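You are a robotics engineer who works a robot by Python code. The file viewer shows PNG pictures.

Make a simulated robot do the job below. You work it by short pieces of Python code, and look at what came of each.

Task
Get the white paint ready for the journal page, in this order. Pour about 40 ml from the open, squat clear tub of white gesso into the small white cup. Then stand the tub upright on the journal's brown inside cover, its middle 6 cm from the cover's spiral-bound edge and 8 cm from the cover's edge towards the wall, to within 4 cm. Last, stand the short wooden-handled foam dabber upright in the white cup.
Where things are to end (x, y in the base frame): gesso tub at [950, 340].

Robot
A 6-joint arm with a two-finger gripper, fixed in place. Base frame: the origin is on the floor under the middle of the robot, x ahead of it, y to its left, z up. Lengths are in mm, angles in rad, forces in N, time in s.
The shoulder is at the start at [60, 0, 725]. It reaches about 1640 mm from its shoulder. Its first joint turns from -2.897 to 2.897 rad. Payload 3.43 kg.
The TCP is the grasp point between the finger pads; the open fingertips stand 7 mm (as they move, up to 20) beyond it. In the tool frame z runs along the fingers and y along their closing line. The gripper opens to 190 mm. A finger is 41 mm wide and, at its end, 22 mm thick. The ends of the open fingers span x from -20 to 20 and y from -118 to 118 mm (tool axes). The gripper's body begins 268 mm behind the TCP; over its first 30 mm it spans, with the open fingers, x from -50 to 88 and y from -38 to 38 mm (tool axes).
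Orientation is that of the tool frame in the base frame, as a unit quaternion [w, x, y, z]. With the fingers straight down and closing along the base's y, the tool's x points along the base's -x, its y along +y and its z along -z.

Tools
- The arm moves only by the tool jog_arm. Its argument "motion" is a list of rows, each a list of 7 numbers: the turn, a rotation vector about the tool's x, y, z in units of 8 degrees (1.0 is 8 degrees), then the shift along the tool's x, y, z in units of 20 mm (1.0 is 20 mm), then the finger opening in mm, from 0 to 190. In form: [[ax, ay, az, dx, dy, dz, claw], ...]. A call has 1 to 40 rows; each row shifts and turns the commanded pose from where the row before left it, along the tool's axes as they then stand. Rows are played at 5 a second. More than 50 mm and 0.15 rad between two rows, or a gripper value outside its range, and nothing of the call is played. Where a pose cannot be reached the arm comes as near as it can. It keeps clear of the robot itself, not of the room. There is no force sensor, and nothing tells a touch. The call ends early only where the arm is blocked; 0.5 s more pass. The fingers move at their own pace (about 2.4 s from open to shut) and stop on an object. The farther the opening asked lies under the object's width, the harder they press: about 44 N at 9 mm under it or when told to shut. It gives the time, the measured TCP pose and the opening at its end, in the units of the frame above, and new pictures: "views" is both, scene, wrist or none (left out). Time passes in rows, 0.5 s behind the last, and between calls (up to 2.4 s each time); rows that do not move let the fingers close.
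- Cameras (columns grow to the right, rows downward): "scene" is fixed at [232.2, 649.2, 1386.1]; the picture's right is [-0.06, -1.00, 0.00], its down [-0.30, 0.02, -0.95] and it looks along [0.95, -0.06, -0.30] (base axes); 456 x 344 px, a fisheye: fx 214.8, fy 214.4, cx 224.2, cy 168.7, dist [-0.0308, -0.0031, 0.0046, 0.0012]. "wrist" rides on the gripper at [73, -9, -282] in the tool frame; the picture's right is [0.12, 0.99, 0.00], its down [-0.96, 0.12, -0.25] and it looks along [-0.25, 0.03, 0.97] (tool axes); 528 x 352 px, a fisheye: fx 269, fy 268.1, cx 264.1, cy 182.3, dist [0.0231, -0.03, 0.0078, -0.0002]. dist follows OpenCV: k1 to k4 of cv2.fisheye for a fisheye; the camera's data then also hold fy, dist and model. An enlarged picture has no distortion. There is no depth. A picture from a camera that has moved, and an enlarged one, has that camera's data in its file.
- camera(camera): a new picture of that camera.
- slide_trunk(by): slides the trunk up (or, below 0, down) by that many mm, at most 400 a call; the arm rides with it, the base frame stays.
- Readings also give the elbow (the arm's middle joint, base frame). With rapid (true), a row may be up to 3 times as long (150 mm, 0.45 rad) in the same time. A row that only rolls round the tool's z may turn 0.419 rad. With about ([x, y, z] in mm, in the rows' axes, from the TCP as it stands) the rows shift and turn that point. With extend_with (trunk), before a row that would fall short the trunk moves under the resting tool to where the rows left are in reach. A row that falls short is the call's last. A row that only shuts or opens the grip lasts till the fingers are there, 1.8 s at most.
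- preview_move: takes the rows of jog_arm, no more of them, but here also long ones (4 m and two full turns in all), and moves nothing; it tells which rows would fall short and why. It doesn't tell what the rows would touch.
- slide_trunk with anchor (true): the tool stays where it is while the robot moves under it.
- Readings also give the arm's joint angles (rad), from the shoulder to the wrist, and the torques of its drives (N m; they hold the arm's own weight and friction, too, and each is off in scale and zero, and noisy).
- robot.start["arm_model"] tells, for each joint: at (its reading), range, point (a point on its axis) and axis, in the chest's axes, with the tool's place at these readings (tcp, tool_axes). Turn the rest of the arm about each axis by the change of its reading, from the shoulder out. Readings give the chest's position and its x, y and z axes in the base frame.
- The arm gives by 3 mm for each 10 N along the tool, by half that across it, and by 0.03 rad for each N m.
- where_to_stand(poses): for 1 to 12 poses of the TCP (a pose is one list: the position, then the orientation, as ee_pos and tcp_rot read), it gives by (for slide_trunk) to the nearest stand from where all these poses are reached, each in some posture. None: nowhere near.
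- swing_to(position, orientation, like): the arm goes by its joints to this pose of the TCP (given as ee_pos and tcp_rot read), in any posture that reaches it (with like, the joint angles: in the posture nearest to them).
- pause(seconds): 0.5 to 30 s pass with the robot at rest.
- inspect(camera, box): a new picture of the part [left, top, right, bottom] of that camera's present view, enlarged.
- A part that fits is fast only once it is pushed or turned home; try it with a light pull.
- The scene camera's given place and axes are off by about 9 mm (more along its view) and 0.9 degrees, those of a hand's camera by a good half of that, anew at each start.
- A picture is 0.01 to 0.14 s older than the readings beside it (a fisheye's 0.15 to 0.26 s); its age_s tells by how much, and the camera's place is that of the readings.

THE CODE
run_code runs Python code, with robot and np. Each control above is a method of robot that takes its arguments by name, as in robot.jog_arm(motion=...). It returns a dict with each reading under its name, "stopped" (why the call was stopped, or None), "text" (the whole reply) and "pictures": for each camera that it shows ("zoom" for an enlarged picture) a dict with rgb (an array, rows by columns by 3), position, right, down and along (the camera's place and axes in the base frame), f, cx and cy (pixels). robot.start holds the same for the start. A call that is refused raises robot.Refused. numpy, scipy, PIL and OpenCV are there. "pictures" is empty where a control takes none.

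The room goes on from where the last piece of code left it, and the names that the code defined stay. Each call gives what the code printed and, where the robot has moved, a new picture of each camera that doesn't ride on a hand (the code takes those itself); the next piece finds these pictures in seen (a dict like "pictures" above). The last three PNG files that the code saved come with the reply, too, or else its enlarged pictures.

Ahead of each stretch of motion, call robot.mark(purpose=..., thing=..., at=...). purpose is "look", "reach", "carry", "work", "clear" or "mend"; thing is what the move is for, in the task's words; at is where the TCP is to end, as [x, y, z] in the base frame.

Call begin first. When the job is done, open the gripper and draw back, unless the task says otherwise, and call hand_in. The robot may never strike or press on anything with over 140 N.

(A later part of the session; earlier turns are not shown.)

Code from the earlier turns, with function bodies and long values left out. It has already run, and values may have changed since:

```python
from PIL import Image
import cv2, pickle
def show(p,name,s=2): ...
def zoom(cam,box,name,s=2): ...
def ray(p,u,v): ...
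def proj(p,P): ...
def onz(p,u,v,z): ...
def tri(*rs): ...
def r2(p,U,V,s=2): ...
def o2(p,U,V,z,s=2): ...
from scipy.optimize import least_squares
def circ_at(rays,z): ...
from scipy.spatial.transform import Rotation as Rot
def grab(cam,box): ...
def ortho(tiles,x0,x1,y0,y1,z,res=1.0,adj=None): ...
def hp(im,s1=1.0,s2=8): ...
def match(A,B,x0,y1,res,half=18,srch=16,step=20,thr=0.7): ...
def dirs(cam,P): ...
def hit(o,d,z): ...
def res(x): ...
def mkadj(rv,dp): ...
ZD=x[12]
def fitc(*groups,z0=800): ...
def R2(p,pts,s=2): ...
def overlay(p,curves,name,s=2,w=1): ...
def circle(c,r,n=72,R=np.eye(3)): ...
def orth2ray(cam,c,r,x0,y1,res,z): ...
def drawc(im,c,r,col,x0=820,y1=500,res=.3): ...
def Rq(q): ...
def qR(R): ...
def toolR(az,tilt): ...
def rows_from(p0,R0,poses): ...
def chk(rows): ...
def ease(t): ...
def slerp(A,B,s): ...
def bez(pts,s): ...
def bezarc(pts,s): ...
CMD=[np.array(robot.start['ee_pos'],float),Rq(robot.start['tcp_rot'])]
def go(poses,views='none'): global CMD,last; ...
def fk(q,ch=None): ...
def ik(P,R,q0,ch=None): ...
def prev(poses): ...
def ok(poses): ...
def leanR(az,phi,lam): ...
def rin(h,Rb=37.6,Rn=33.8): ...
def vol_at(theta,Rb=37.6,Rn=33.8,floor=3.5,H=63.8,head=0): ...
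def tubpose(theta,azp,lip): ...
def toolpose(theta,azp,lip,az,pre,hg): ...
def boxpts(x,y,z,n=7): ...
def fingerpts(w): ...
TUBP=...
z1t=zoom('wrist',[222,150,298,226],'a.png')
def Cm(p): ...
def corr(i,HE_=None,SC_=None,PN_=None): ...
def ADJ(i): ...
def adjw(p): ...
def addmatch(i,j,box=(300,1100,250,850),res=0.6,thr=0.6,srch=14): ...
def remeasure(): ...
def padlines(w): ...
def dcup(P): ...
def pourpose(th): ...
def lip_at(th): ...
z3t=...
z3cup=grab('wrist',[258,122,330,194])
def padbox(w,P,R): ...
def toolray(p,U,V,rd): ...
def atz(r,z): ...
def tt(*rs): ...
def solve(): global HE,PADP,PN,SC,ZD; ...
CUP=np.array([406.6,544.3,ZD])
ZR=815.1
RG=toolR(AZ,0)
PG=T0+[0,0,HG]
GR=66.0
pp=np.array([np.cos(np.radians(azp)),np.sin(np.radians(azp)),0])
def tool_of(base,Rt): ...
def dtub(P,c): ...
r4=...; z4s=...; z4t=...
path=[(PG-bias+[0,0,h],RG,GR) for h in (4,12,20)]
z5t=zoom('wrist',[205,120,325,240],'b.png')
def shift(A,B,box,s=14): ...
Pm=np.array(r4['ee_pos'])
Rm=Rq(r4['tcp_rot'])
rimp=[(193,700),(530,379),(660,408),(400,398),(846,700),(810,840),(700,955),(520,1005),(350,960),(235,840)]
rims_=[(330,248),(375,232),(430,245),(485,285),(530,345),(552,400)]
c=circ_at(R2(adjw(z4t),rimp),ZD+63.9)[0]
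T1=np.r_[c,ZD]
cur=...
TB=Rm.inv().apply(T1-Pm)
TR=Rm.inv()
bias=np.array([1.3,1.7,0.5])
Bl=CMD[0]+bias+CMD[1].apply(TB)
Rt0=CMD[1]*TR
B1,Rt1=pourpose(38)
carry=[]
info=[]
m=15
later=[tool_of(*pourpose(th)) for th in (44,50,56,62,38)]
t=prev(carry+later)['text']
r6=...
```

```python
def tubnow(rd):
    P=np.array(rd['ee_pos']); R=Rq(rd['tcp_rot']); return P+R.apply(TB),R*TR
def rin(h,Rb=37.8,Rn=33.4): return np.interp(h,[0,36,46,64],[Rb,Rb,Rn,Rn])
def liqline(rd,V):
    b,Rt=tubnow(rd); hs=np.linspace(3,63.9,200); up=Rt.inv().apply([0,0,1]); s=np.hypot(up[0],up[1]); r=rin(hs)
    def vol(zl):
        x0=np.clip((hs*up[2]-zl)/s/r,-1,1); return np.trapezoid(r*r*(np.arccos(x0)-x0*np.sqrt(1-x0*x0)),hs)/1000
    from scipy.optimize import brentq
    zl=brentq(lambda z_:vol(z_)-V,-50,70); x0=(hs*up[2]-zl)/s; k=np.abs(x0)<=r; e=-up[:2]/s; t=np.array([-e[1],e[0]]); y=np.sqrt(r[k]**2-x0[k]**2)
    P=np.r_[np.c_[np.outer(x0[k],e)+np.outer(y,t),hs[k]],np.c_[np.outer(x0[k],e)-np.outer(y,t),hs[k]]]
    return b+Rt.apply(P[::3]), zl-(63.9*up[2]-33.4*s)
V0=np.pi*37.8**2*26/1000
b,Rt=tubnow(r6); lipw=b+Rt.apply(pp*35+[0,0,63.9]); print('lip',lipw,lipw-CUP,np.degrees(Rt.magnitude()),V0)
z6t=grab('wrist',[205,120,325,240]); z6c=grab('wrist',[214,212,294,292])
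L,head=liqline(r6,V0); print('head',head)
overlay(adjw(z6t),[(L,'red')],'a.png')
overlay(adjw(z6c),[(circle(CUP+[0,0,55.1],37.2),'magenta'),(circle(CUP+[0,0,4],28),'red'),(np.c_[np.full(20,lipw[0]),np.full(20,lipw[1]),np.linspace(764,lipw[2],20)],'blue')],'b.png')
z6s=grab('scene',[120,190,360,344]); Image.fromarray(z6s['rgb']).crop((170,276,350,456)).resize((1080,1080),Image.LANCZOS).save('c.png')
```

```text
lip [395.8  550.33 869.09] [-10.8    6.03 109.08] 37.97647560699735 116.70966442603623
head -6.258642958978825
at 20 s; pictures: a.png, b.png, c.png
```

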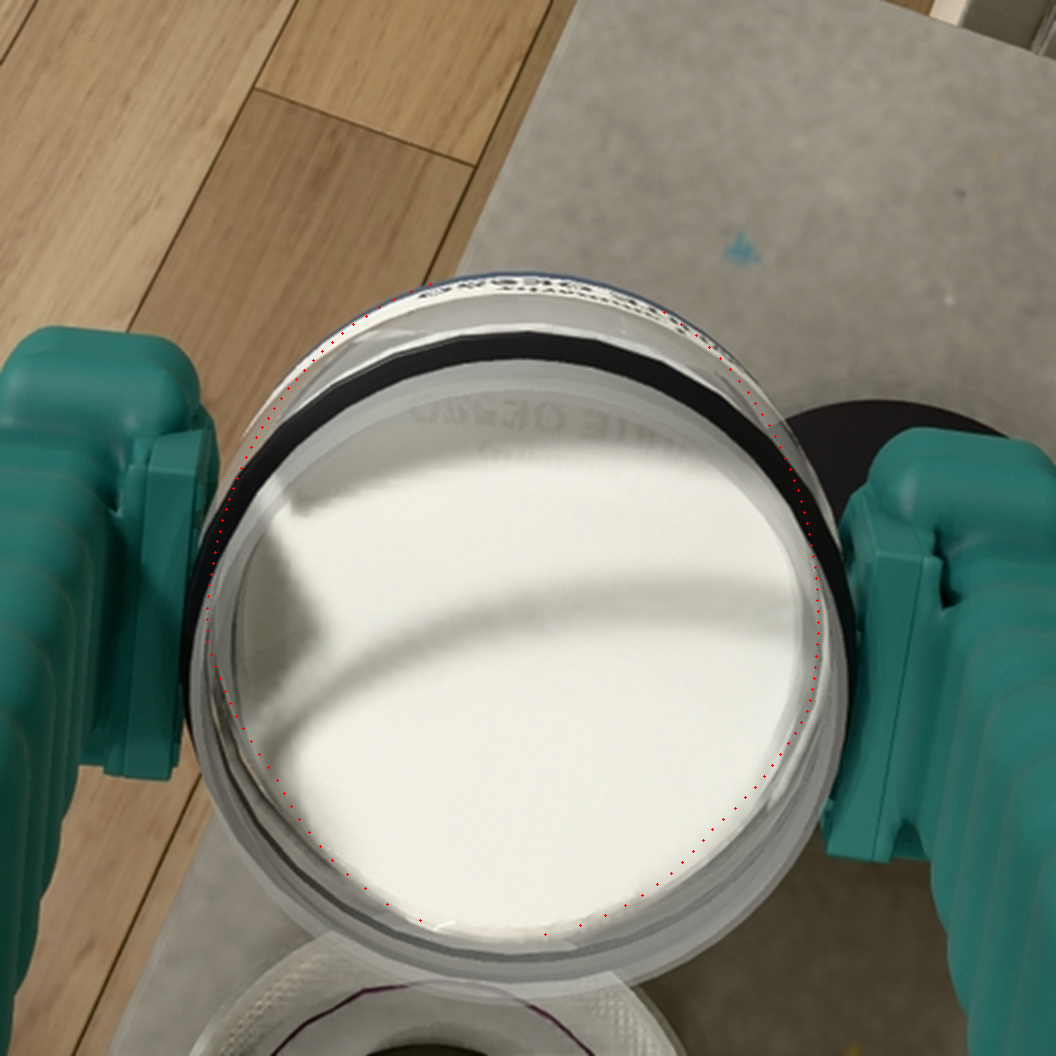

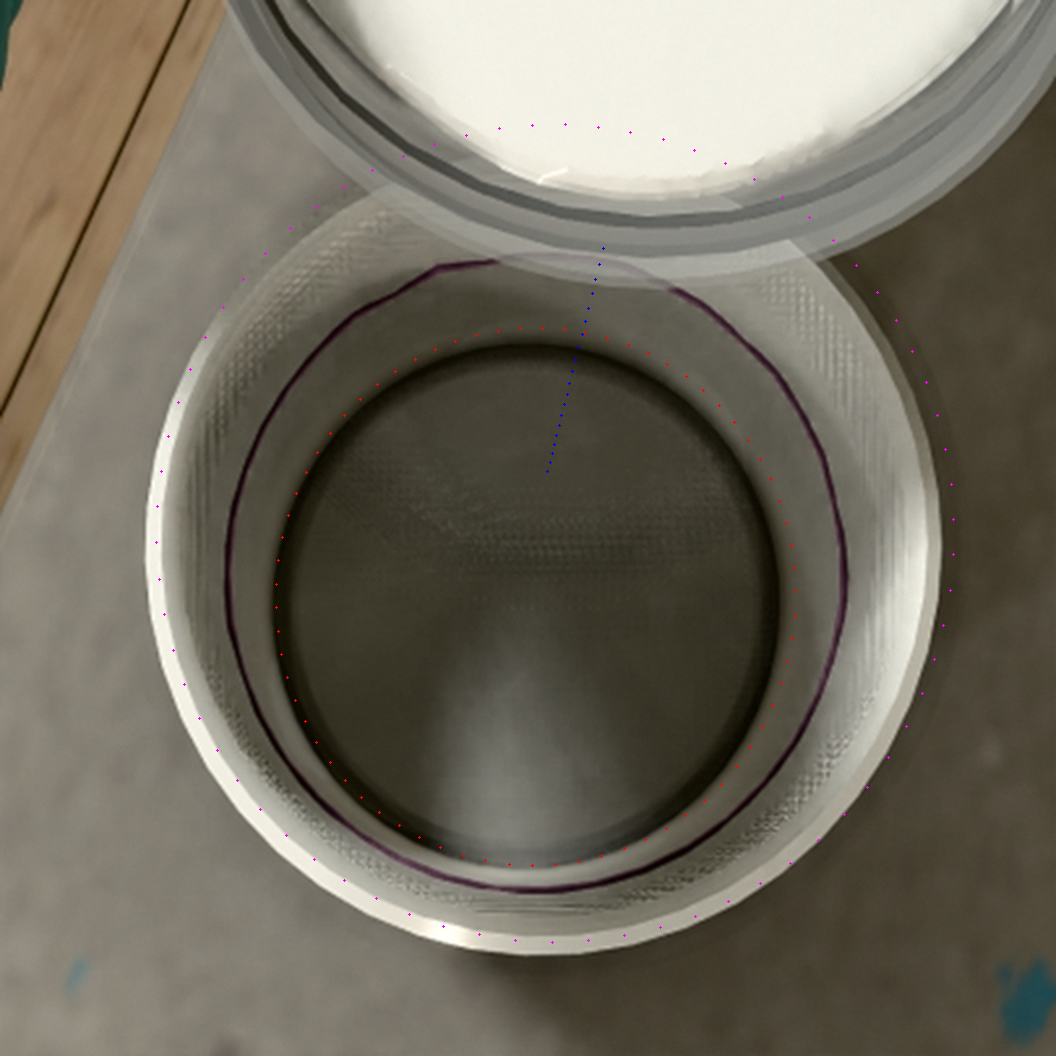

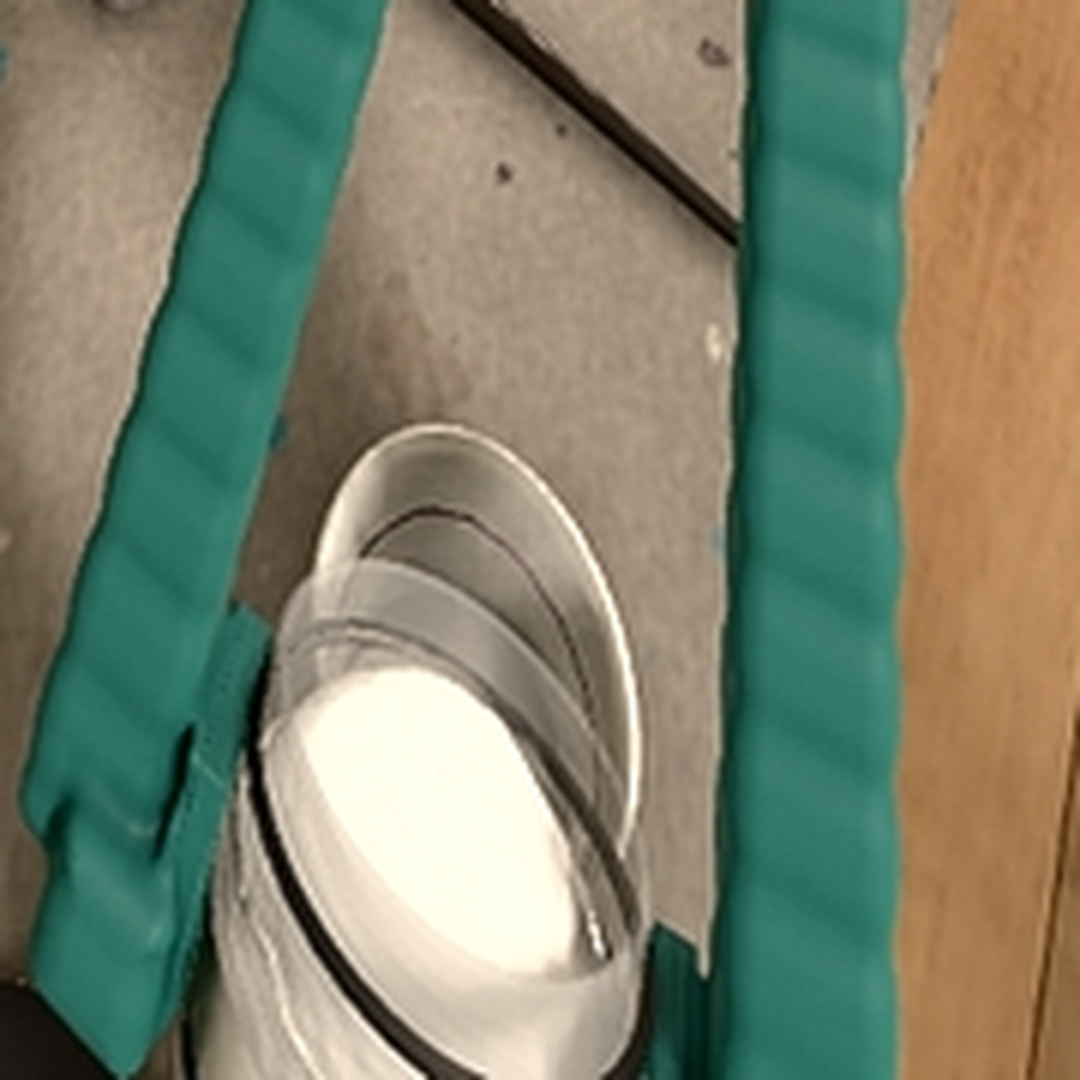

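```python
def vol_at(theta,Rb=37.8,Rn=33.4,floor=3,H=63.9,head=0):
    hs=np.linspace(floor,H,400); r=rin(hs,Rb,Rn); th=np.radians(theta)
    zl=H*np.cos(th)-Rn*np.sin(th)+head
    x0=np.clip((hs*np.cos(th)-zl)/np.sin(th)/r,-1,1)
    return np.trapezoid(r*r*(np.arccos(x0)-x0*np.sqrt(1-x0*x0)),hs)/1000
print([(t,round(float(V0-vol_at(t)),1)) for t in range(44,64,1)])
print('1 mm head', vol_at(55,head=1)-vol_at(55))
ths=[39.5,41.5,43.5,45,46.2,47.3,48.3,49.3,50.3,51.2,52,52.8,53.5,54,54.3]+[54.3]*5
path=[tool_of(*pourpose(th)) for th in ths]
robot.mark(purpose='work',thing='pour gesso into the white cup',at=[float(a) for a in path[-1][0]+bias])
r7=go(path,'wrist'); show(r7['pictures']['wrist'],'a.png')
b,Rt=tubnow(r7); print('tilt',np.degrees(np.arccos(Rt.apply([0,0,1])[2])))
z7c=zoom('wrist',[212,200,302,290],'b.png'); z7t=zoom('wrist',[205,120,325,240],'c.png')
```

```text
[(44, -6.0), (45, -1.7), (46, 2.6), (47, 6.8), (48, 10.8), (49, 14.8), (50, 18.7), (51, 22.5), (52, 26.3), (53, 29.9), (54, 33.4), (55, 36.8), (56, 40.2), (57, 43.4), (58, 46.6), (59, 49.7), (60, 52.7), (61, 55.6), (62, 58.5), (63, 61.3)]
1 mm head 4.597298618466965
n 20 max step 1.1 mm 0.035 rad
t: 24.3
ee_pos: [350.1, 578.6, 854.8]
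tcp_rot: [-0.441, 0.231, 0.86, 0.115]
grip_width: 79.9
joint angles: [-0.613, 0.34, 0.0, 1.895, 0.831, 1.482, 0.803]
joint torques: [-4.45, -51.5, 0.07, -15.45, 0.57, 1.67, 0.42]
elbow: [287.0, 163.4, 1376.7]
joints allow a turn about the tool's z of: [2.094, -3.665]
trunk travel left (down, up): [-100.0, 140.0]
chest position: [0.4, -0.3, 724.6]
chest axes: [[1.0, 0.0, -0.0001], [0.0, 1.0, -0.0002], [0.0001, 0.0002, 1.0]]
err [0.09 2.53 0.64] [-0.15, -0.08, -0.02]
tilt 54.15404436335248
b.png (528, 528, 3) 1455.6 305.3 -96.5
c.png (528, 528, 3) 1141.1 259.6 274.3
at 27 s; pictures: scene, a.png, b.png, c.png
```

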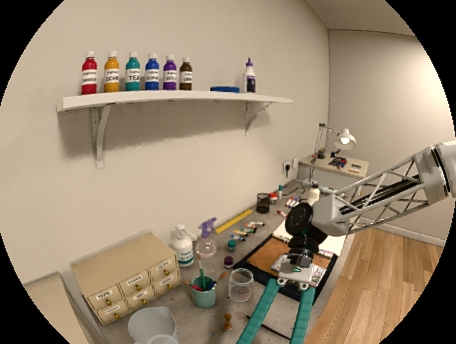

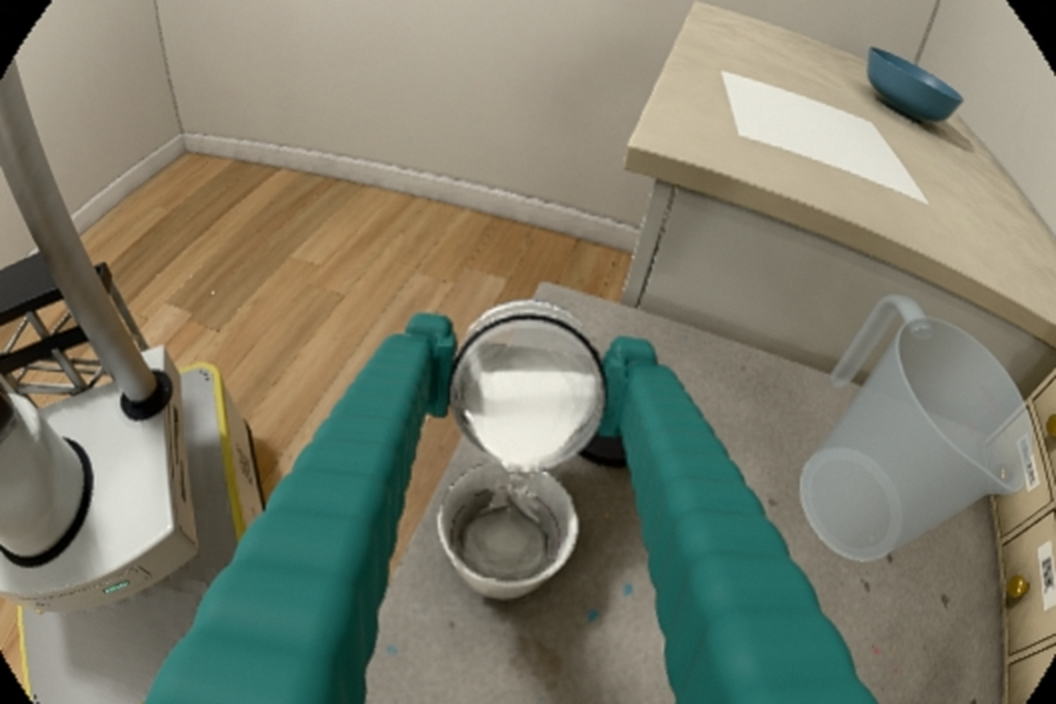

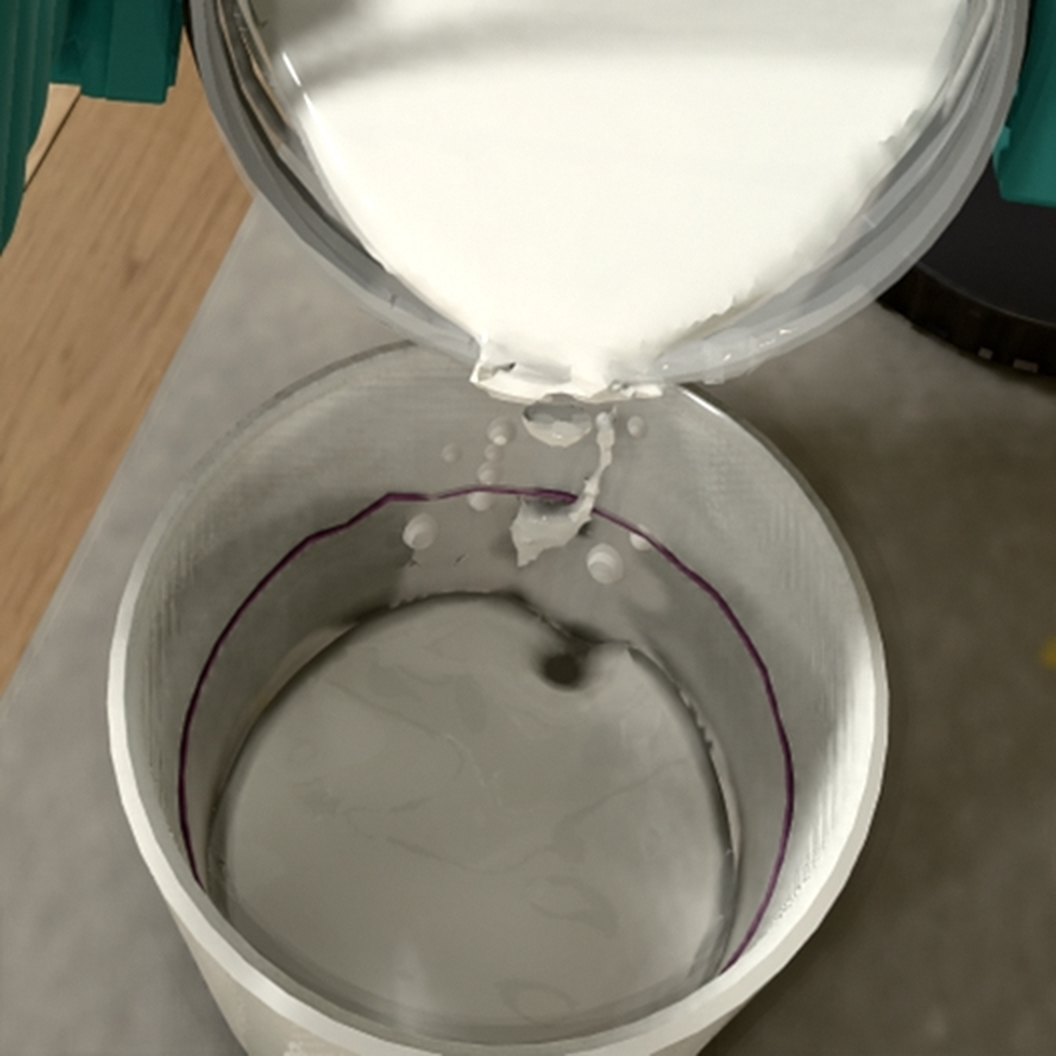

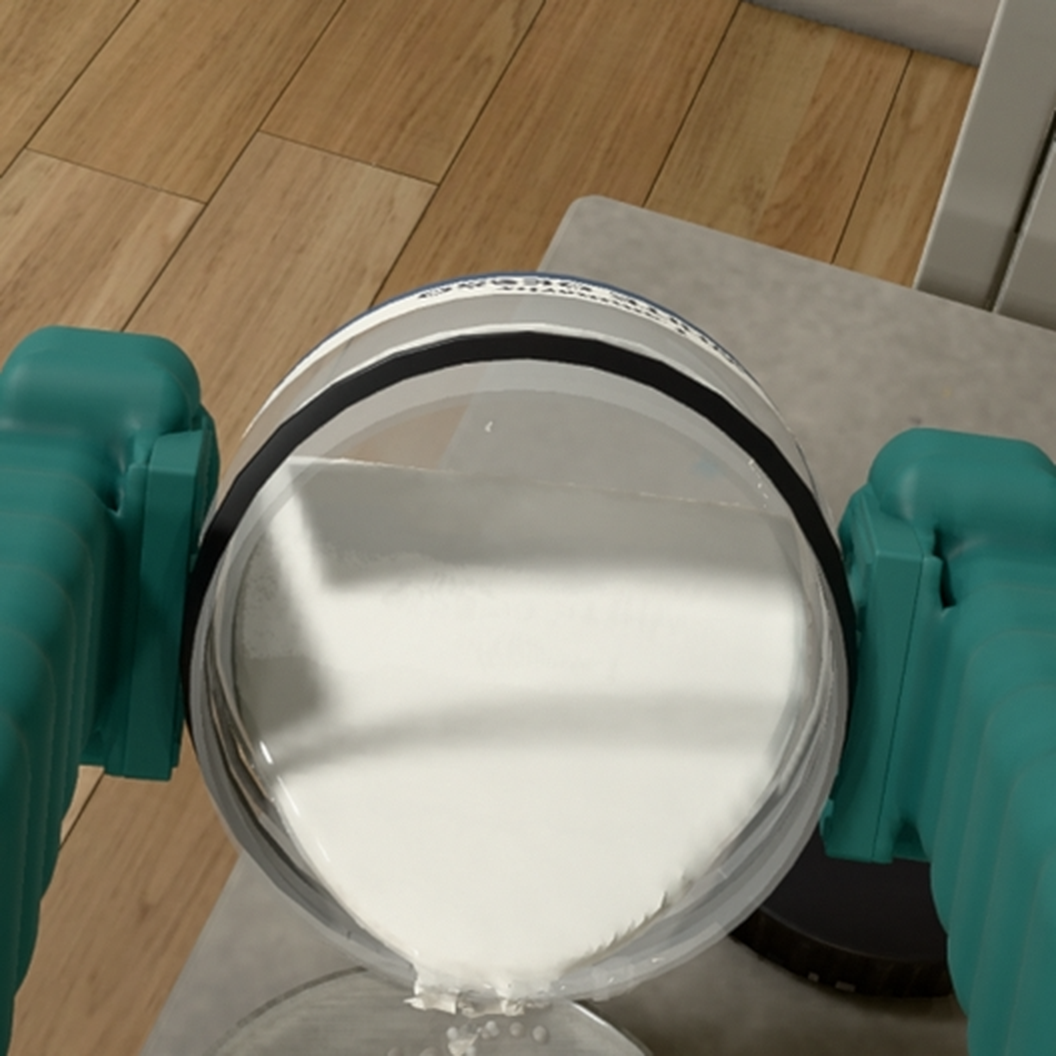

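```python
rr=robot.camera(camera='wrist'); print(rr['text'])
z8c=zoom('wrist',[212,212,302,302],'b.png'); z8t=zoom('wrist',[205,120,325,240],'c.png')
print(z8c['position'],z7c['position'])
z8s=grab('scene',[120,190,360,344]); Image.fromarray(z8s['rgb']).crop((170,276,350,456)).resize((1080,1080),Image.LANCZOS).save('a.png')
```

```text
taken
b.png (528, 528, 3) 1419.7 304.9 -157.9
c.png (528, 528, 3) 1141.1 259.6 274.3
[ 509.2  477.2 1078. ] [ 509.2  477.2 1078. ]
at 32 s; pictures: b.png, c.png, a.png
```

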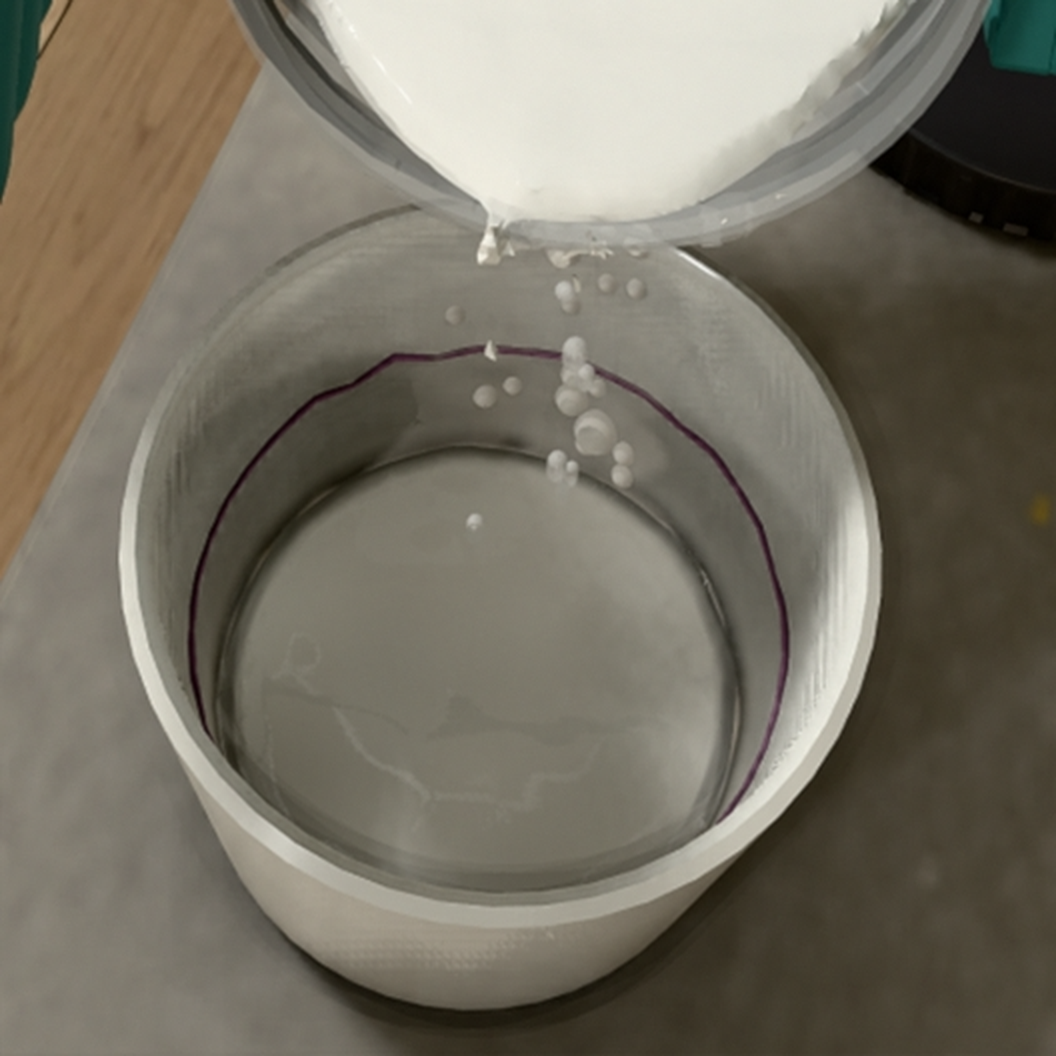

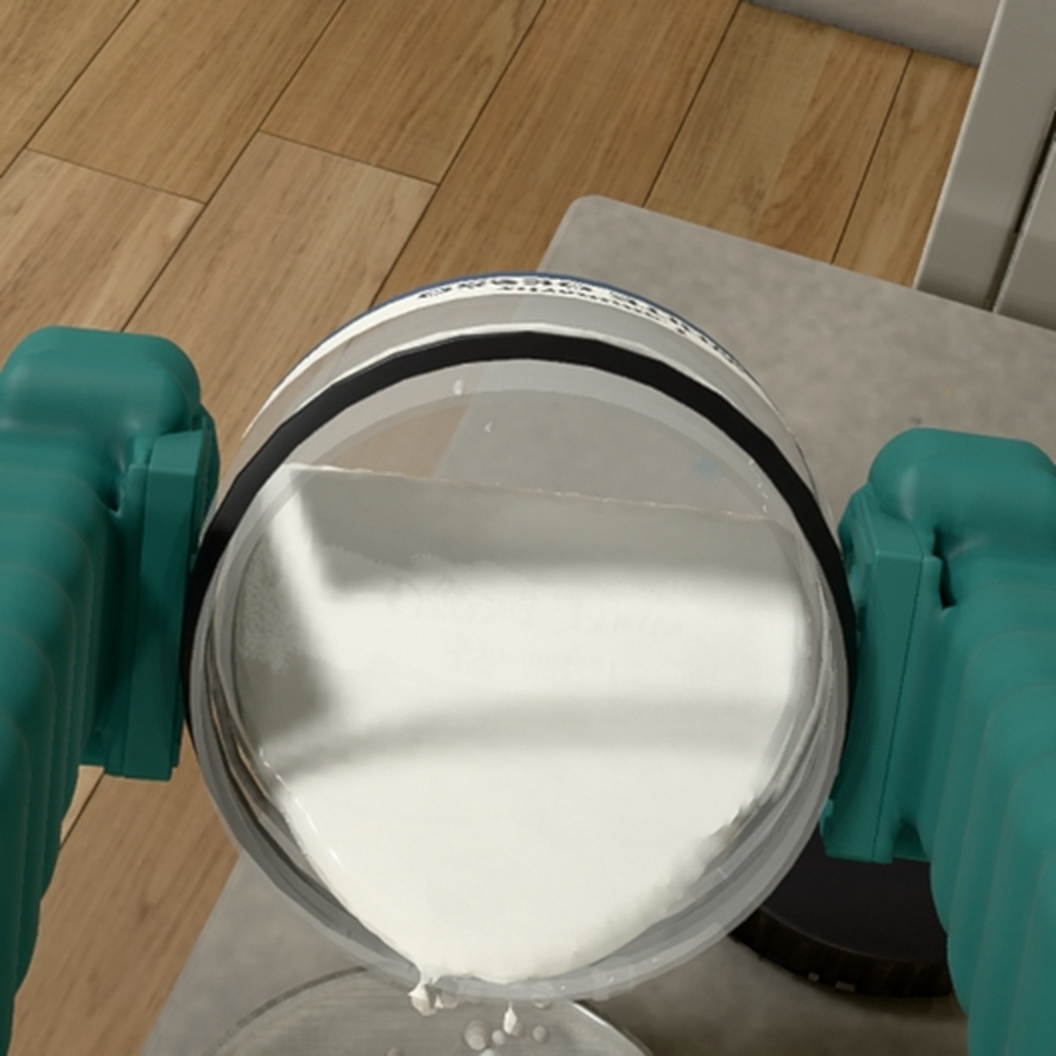

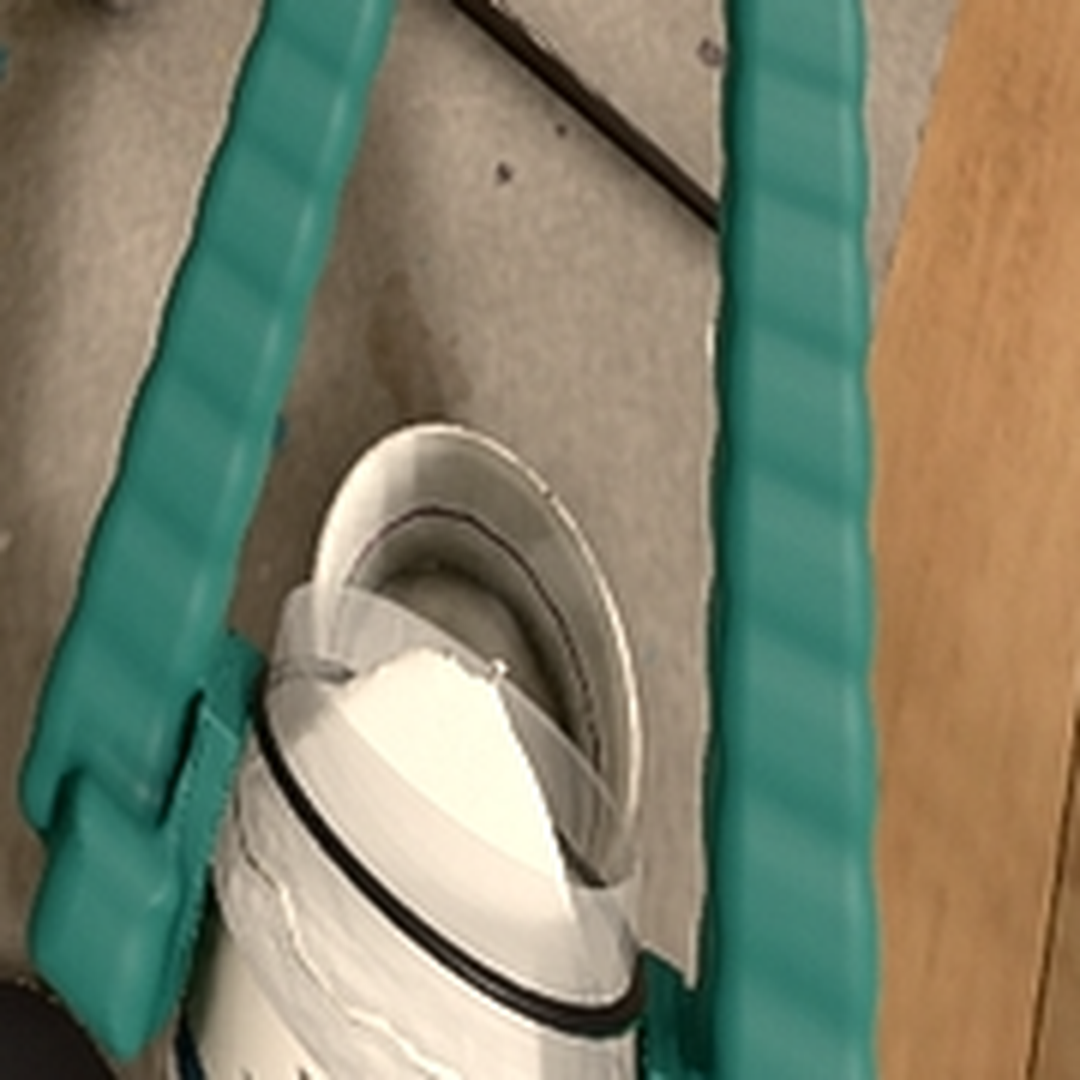

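```python
def tub_left(zm,pts,rd,floor=3.0):
    b,Rt=tubnow(rd); out=[]
    for o,d in R2(adjw(zm),pts):
        o=Rt.inv().apply(o-b); d=Rt.inv().apply(d); P=o+d*(floor-o[2])/d[2]; out.append(P@Rt.inv().apply([0,0,1]))
    up=Rt.inv().apply([0,0,1]); th=np.degrees(np.arccos(up[2])); head=np.mean(out)-(63.9*up[2]-33.4*np.hypot(up[0],up[1]))
    return np.round(out,2),round(head,2),round(np.pi*37.8**2*(29-floor)/1000-vol_at(th,floor=floor,head=head),1)
for fl in (3,4): print('tub',fl,tub_left(z7t,[(300,457),(450,472),(640,497),(780,517)],r7,fl),tub_left(z8t,[(300,465),(450,481),(640,503),(780,520)],r7,fl))
# the cup's inside: floor edge from three views, each set against its own view of the rim
def relrays(rays,rimrays):
    c,r,e=circ_at(rimrays,ZR); dlt=np.r_[CUP[:2]-c,0]; print('  rim',c,round(r,2),round(e,2)); return [(o+dlt,d) for o,d in rays]
rim6=R2(adjw(z6c),[(145,540),(175,385),(250,280),(330,215),(850,285),(915,400),(942,550),(915,700),(830,835),(700,922),(545,956),(390,925),(255,830),(170,690)])
fl6=relrays(R2(adjw(z6c),[(530,343),(660,378),(750,470),(781,600),(750,735),(660,832),(530,868),(400,835),(305,740),(274,610),(305,475),(400,378)]),rim6)
rim3=R2(ADJ(4)(z3t),[(537,490),(570,370),(660,277),(790,241),(920,280),(1000,365),(1025,470),(770,719),(650,685),(565,595)])
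fl3=relrays(R2(ADJ(4)(z3t),[(656,550),(680,465),(745,405),(820,390),(890,405),(945,455),(690,648),(760,688)]),rim3)
print('floor',fitc(fl6,fl3,z0=765))
print('inner rim',circ_at(R2(adjw(z6c),[(163,540),(192,392),(925,550),(898,693),(817,820),(692,903),(545,935),(398,906),(268,815),(188,683)]),ZR))
rim8=R2(adjw(z8c),[(119,560),(160,410),(270,272),(400,208),(720,272),(830,395),(882,560),(850,720),(750,845),(620,912),(500,926),(350,900),(220,805),(145,685)])
lv8=relrays(R2(adjw(z8c),[(470,446),(370,466),(290,520),(235,600),(216,690),(640,505),(705,575),(738,660),(735,750)]),rim8)
def level(rays):
    O=np.array([r[0] for r in rays]); D=np.array([r[1] for r in rays])
    def f(p): return np.linalg.norm((O+D*((ZD+p[0]-O[:,2])/D[:,2])[:,None])[:,:2]-CUP[:2],axis=1)-p[1]
    s=least_squares(f,[15,29]); return s.x,np.std(s.fun)
print('level',level(lv8))
```

```text
tub 3 (array([9.49, 9.65, 9.18, 8.66]), np.float64(-1.1), np.float64(38.9)) (array([8.61, 8.65, 8.52, 8.33]), np.float64(-1.82), np.float64(42.1))
tub 4 (array([10.25, 10.41,  9.94,  9.42]), np.float64(-0.34), np.float64(34.0)) (array([9.37, 9.41, 9.28, 9.09]), np.float64(-1.06), np.float64(37.2))
  rim [407.57 542.76] 36.98 0.27
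  rim [406.72 544.44] 37.04 0.11
floor (array([405.65, 544.98, 759.32,  27.77]), np.float64(0.22212529638562964))
inner rim (array([407.15, 542.92]), np.float64(35.57005785775057), np.float64(0.08682809943766369))
  rim [407.21 542.1 ] 36.8 0.25
level (array([14.02, 28.45]), np.float64(0.2383932232656661))
at 32 s; pictures: none, as the robot has not moved
```

```python
print('cup floor',level(fl6),level(fl3))
def level_c(rays,c,z0=5,r0=37):
    O=np.array([r[0] for r in rays]); D=np.array([r[1] for r in rays])
    def f(p): return np.linalg.norm((O+D*((ZD+p[0]-O[:,2])/D[:,2])[:,None])[:,:2]-c,axis=1)-p[1]
    s=least_squares(f,[z0,r0]); return s.x,round(np.std(s.fun),2)
c2=circ_at(R2(ADJ(2)(z1t),[(182,325),(230,225),(350,137),(520,105),(690,140),(820,230),(900,350),(570,654)]),ZD+63.9); print(c2)
print('paint bottom',level_c(R2(ADJ(2)(z1t),[(165,800),(230,900),(350,980),(520,1016),(660,992),(770,915),(825,830)]),c2[0]))
print('paint top',level_c(R2(ADJ(2)(z1t),[(220,425),(300,362),(400,328),(500,319),(600,332),(700,371),(790,438),(840,500),(560,885),(400,862),(700,855),(800,783)]),c2[0],29))
for fl in (4,5,5.5): print('tub',fl,tub_left(z7t,[(300,457),(450,472),(640,497),(780,517)],r7,fl),tub_left(z8t,[(300,465),(450,481),(640,503),(780,520)],r7,fl), 'static',round(np.pi*37.8**2*(29-fl)/1000-vol_at(54.15,floor=fl),1))
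z9c=zoom('wrist',[212,222,298,308],'b.png')
g=z9c['rgb'].astype(float); g=np.clip((g-40)*2.2,0,255).astype(np.uint8); Image.fromarray(g).resize((1056,1056),Image.LANCZOS).save('b.png')
g=z3cup['rgb'].astype(float); g=np.clip((g-30)*1.8,0,255).astype(np.uint8); Image.fromarray(g).resize((1056,1056),Image.LANCZOS).save('a.png')
```

```text
cup floor (array([ 8.18, 27.15]), np.float64(0.14702750783997628)) (array([ 4.71, 27.28]), np.float64(0.26033253035295706))
(array([589.56, 384.21]), np.float64(35.631176510011194), np.float64(0.3221330842845437))
paint bottom (array([ 5.48, 37.88]), np.float64(0.28))
paint top (array([29.21, 37.76]), np.float64(0.19))
tub 4 (array([10.25, 10.41,  9.94,  9.42]), np.float64(-0.34), np.float64(34.0)) (array([9.37, 9.41, 9.28, 9.09]), np.float64(-1.06), np.float64(37.2)) static 32.4
tub 5 (array([11.01, 11.16, 10.7 , 10.18]), np.float64(0.42), np.float64(29.1)) (array([10.13, 10.17, 10.04,  9.85]), np.float64(-0.3), np.float64(32.2)) static 30.9
tub 5.5 (array([11.39, 11.54, 11.08, 10.56]), np.float64(0.8), np.float64(26.6)) (array([10.51, 10.55, 10.42, 10.23]), np.float64(0.08), np.float64(29.8)) static 30.1
b.png (528, 528, 3) 1459.5 318.4 -218.0
at 35 s; pictures: b.png, a.png
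```

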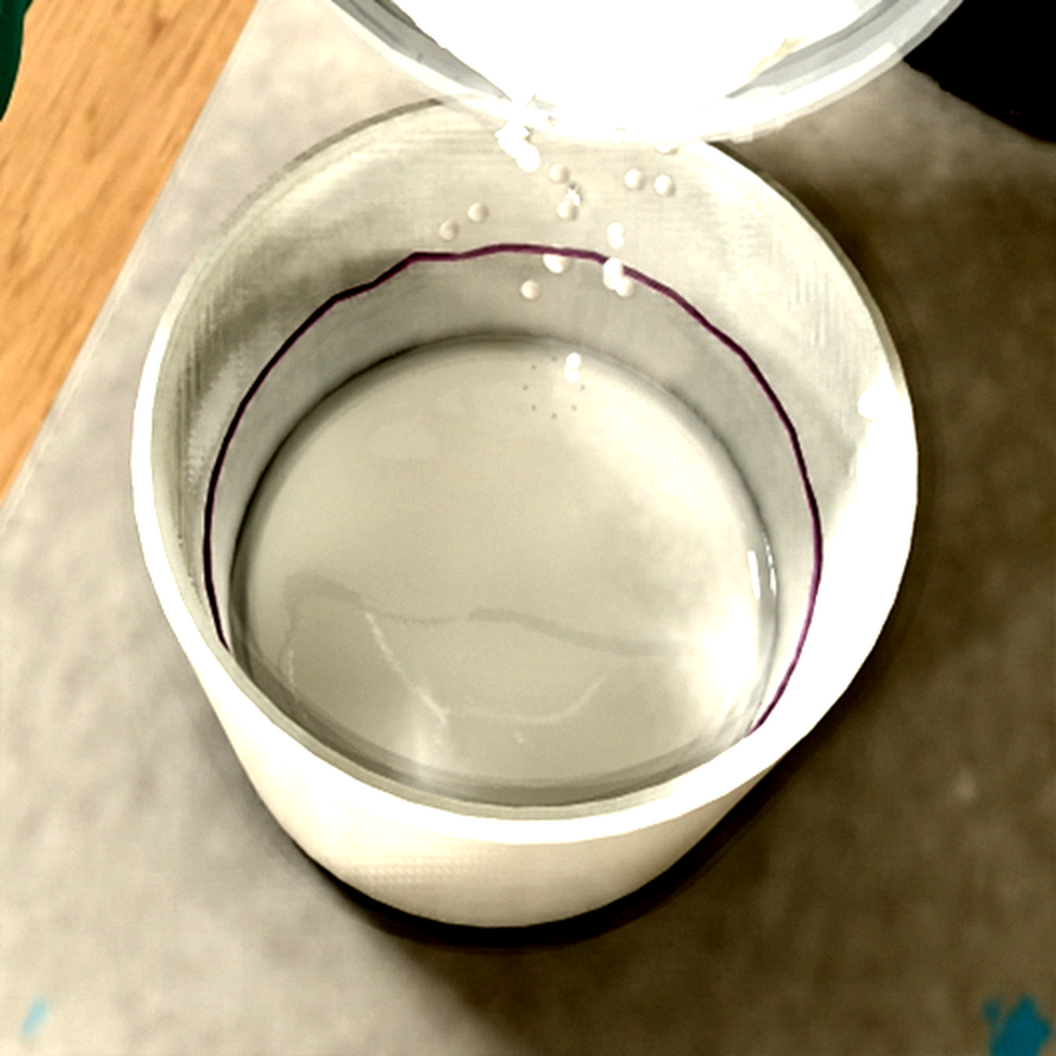

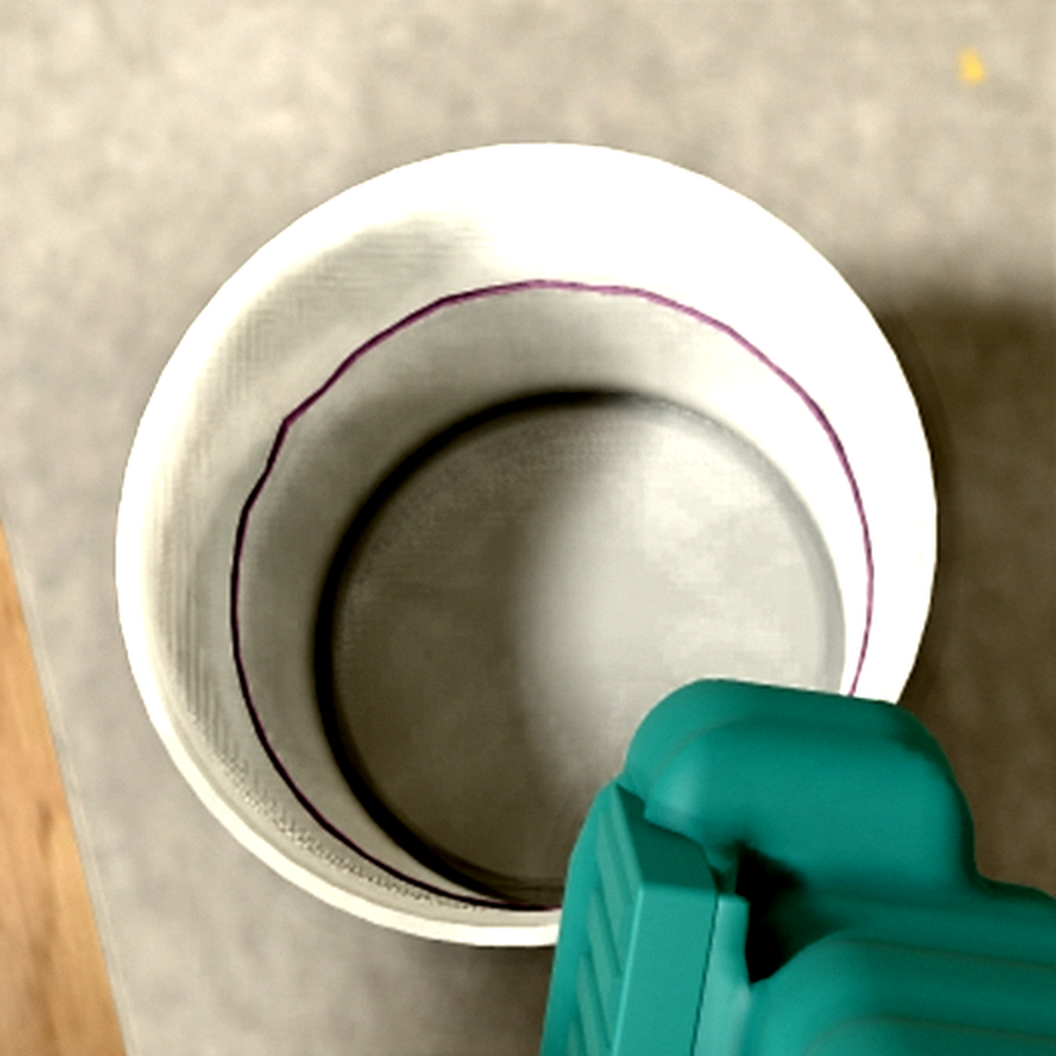

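```python
FL=5.3; V0=np.pi*37.8**2*(29.1-FL)/1000
print(V0,[(t,round(float(V0-vol_at(t,floor=FL)),1)) for t in (54.15,56,57,57.5,58,59)])
ths=[55.0,55.9,56.7,57.3,57.6]+[57.6]*7
path=[tool_of(*pourpose(th)) for th in ths]
robot.mark(purpose='work',thing='pour gesso into the white cup',at=[float(a) for a in path[-1][0]+bias])
r8=go(path)
b,Rt=tubnow(r8); print('tilt',np.degrees(np.arccos(Rt.apply([0,0,1])[2])))
```

```text
106.8342312822947 [(54.15, 30.9), (56, 36.7), (57, 39.7), (57.5, 41.1), (58, 42.6), (59, 45.4)]
n 12 max step 0.3 mm 0.016 rad
t: 38.2
ee_pos: [352.2, 576.2, 856.9]
tcp_rot: [-0.465, 0.23, 0.846, 0.122]
grip_width: 79.9
joint angles: [-0.597, 0.361, 0.0, 1.902, 0.86, 1.513, 0.775]
joint torques: [-4.79, -52.11, 1.84, -14.43, 0.47, 1.92, 0.23]
elbow: [302.6, 165.9, 1367.7]
joints allow a turn about the tool's z of: [2.094, -3.665]
trunk travel left (down, up): [-100.0, 140.0]
chest position: [0.4, -0.3, 724.6]
chest axes: [[1.0, 0.0, -0.0001], [0.0, 1.0, -0.0002], [0.0001, 0.0002, 1.0]]
err [1.91 0.3  1.84] [-0.25, -0.06, -0.33]
tilt 57.422919517521734
at 39 s; pictures: scene
```

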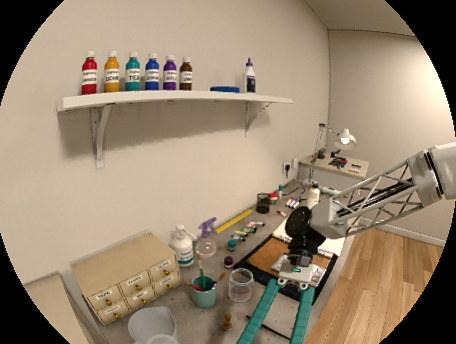

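```python
z10c=zoom('wrist',[212,222,298,308],'b.png'); z10t=zoom('wrist',[205,120,325,240],'c.png')
g=z10c['rgb'].astype(float); g=np.clip((g-30)*1.5,0,255).astype(np.uint8); Image.fromarray(g).resize((1056,1056),Image.LANCZOS).save('b.png')
```

```text
b.png (528, 528, 3) 1459.5 318.4 -218.0
c.png (528, 528, 3) 1141.1 259.6 274.3
at 43 s; pictures: c.png, b.png
```

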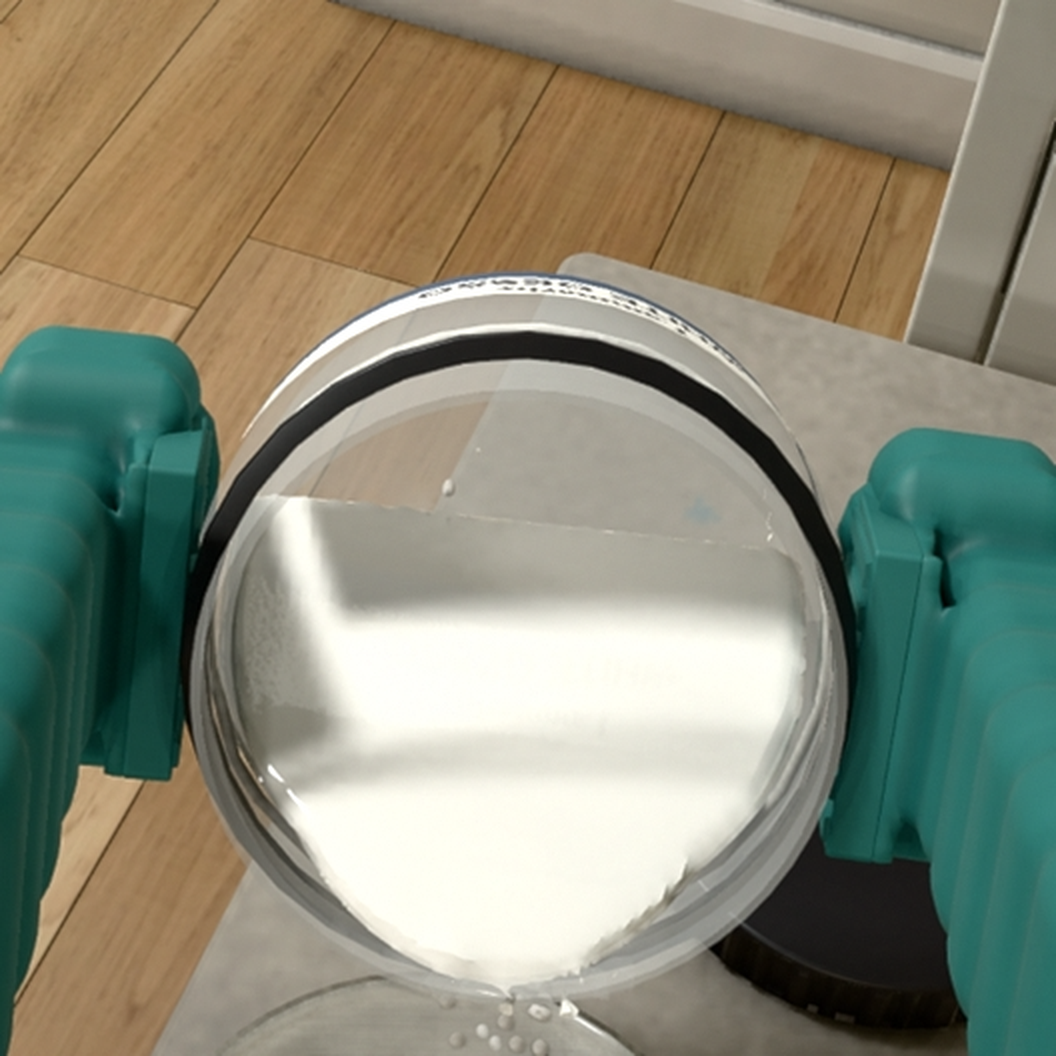

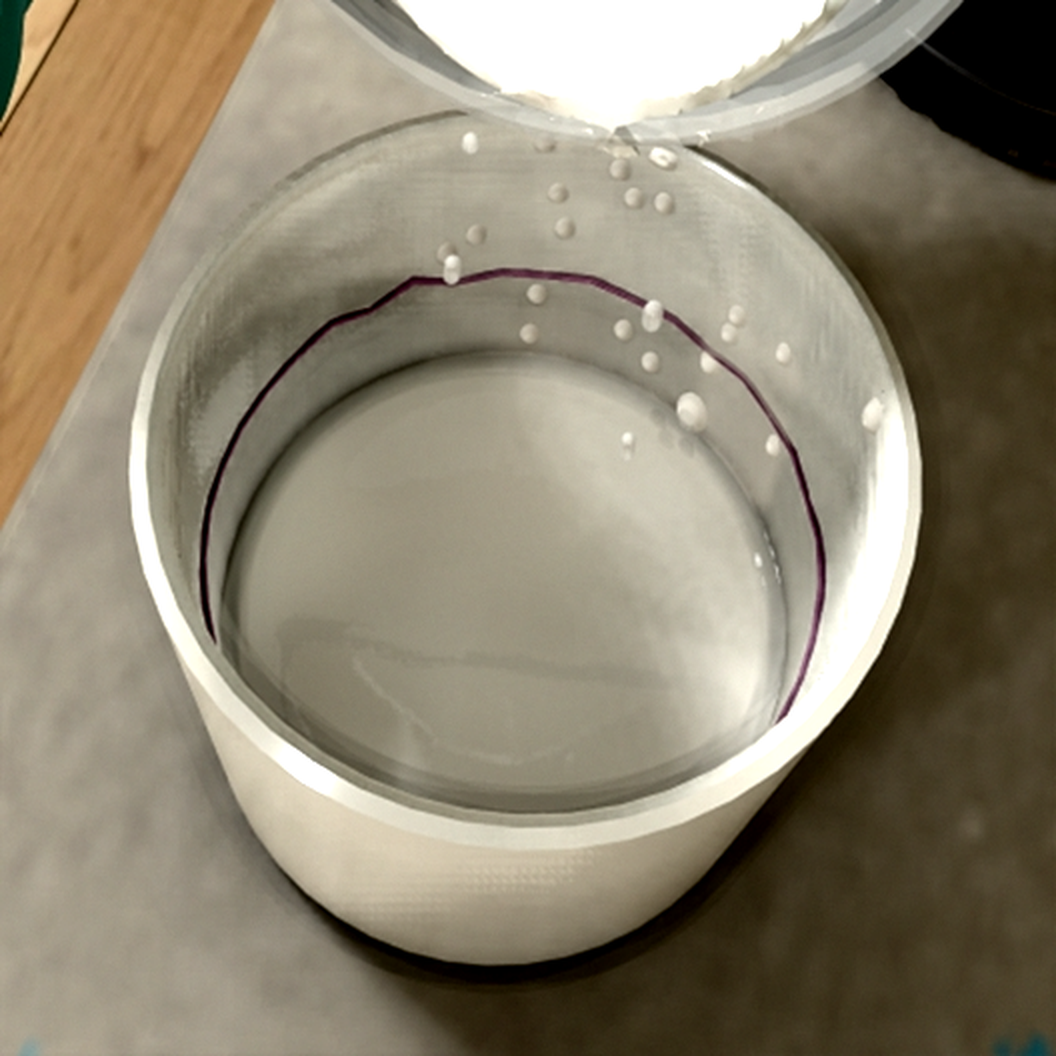

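```python
for fl in (5,5.5): print('tub',fl,tub_left(z10t,[(290,496),(450,516),(640,537),(770,549)],r8,fl))
rim10=R2(adjw(z10c),[(128,475),(165,325),(280,180),(400,124),(730,165),(850,275),(922,480),(890,640),(780,775),(640,836),(510,849),(360,818),(225,715),(150,595)])
lv10=relrays(R2(adjw(z10c),[(500,351),(390,370),(300,425),(245,505),(221,600),(620,372),(730,455),(778,550),(788,640)]),rim10)
rim9=R2(adjw(z9c),[(132,465),(165,315),(280,168),(400,110),(730,158),(850,272),(918,480),(888,632),(780,768),(640,832),(510,843),(360,812),(228,708),(153,585)])
lv9=relrays(R2(adjw(z9c),[(500,336),(390,357),(305,412),(252,490),(231,585),(620,360),(725,440),(768,530),(778,615)]),rim9)
print(level(lv9),level(lv10))
def cupvol(h,f=4.0,r0=27.3,k=0.14): return np.pi*(h-f)*(r0**2+r0*(r0+k*(h-f))+(r0+k*(h-f))**2)/3/1000
for f in (3,4,5): print(f,cupvol(level(lv9)[0][0],f),cupvol(level(lv10)[0][0],f))
```

```text
tub 5 (array([9.23, 8.99, 9.03, 9.32]), np.float64(2.88), np.float64(28.6))
tub 5.5 (array([9.6 , 9.36, 9.39, 9.69]), np.float64(3.25), np.float64(26.1))
  rim [405.9  543.55] 37.21 0.19
  rim [407.34 541.99] 36.99 0.31
(array([17.07, 28.75]), np.float64(0.2216227162551169)) (array([19.45, 29.33]), np.float64(0.2073134973209777))
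3 35.3736936984986 41.86624156716762
4 32.69511528099837 39.12605364387712
5 30.042160593707546 36.411783163622026
at 43 s; pictures: none, as the robot has not moved
```

```python
Cm4=Rot.from_matrix(Cm(z4t).T); Rt4=Rq(r4['tcp_rot']); CAMR=Rt4.inv()*Cm4; CAMP=Rt4.inv().apply(z4t['position']-np.array(r4['ee_pos']))
def rd_of(p):
    R=Rot.from_matrix(Cm(p).T)*CAMR.inv(); return {'ee_pos':p['position']-R.apply(CAMP),'tcp_rot':qR(R)}
rd=rd_of(z10t); print(rd['ee_pos'],r8['ee_pos'],np.degrees(np.arccos(tubnow(rd)[1].apply([0,0,1])[2])))
for fl in (5,5.3,5.5): print('tub',fl,tub_left(z10t,[(290,496),(450,516),(640,537),(770,549)],rd,fl),tub_left(z8t,[(300,465),(450,481),(640,503),(780,520)],rd_of(z8t),fl))
```

```text
[351.68 578.99 856.82] [352.2, 576.2, 856.9] 57.5548089797759
tub 5 (array([8.17, 7.89, 7.87, 8.12]), np.float64(1.92), np.float64(33.2)) (array([11.7 , 11.77, 11.67, 11.51]), np.float64(1.53), np.float64(24.6))
tub 5.3 (array([8.39, 8.11, 8.09, 8.34]), np.float64(2.14), np.float64(31.7)) (array([11.92, 12.  , 11.9 , 11.74]), np.float64(1.76), np.float64(23.1))
tub 5.5 (array([8.54, 8.26, 8.23, 8.49]), np.float64(2.28), np.float64(30.8)) (array([12.08, 12.15, 12.05, 11.89]), np.float64(1.91), np.float64(22.1))
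at 43 s; pictures: none, as the robot has not moved
```

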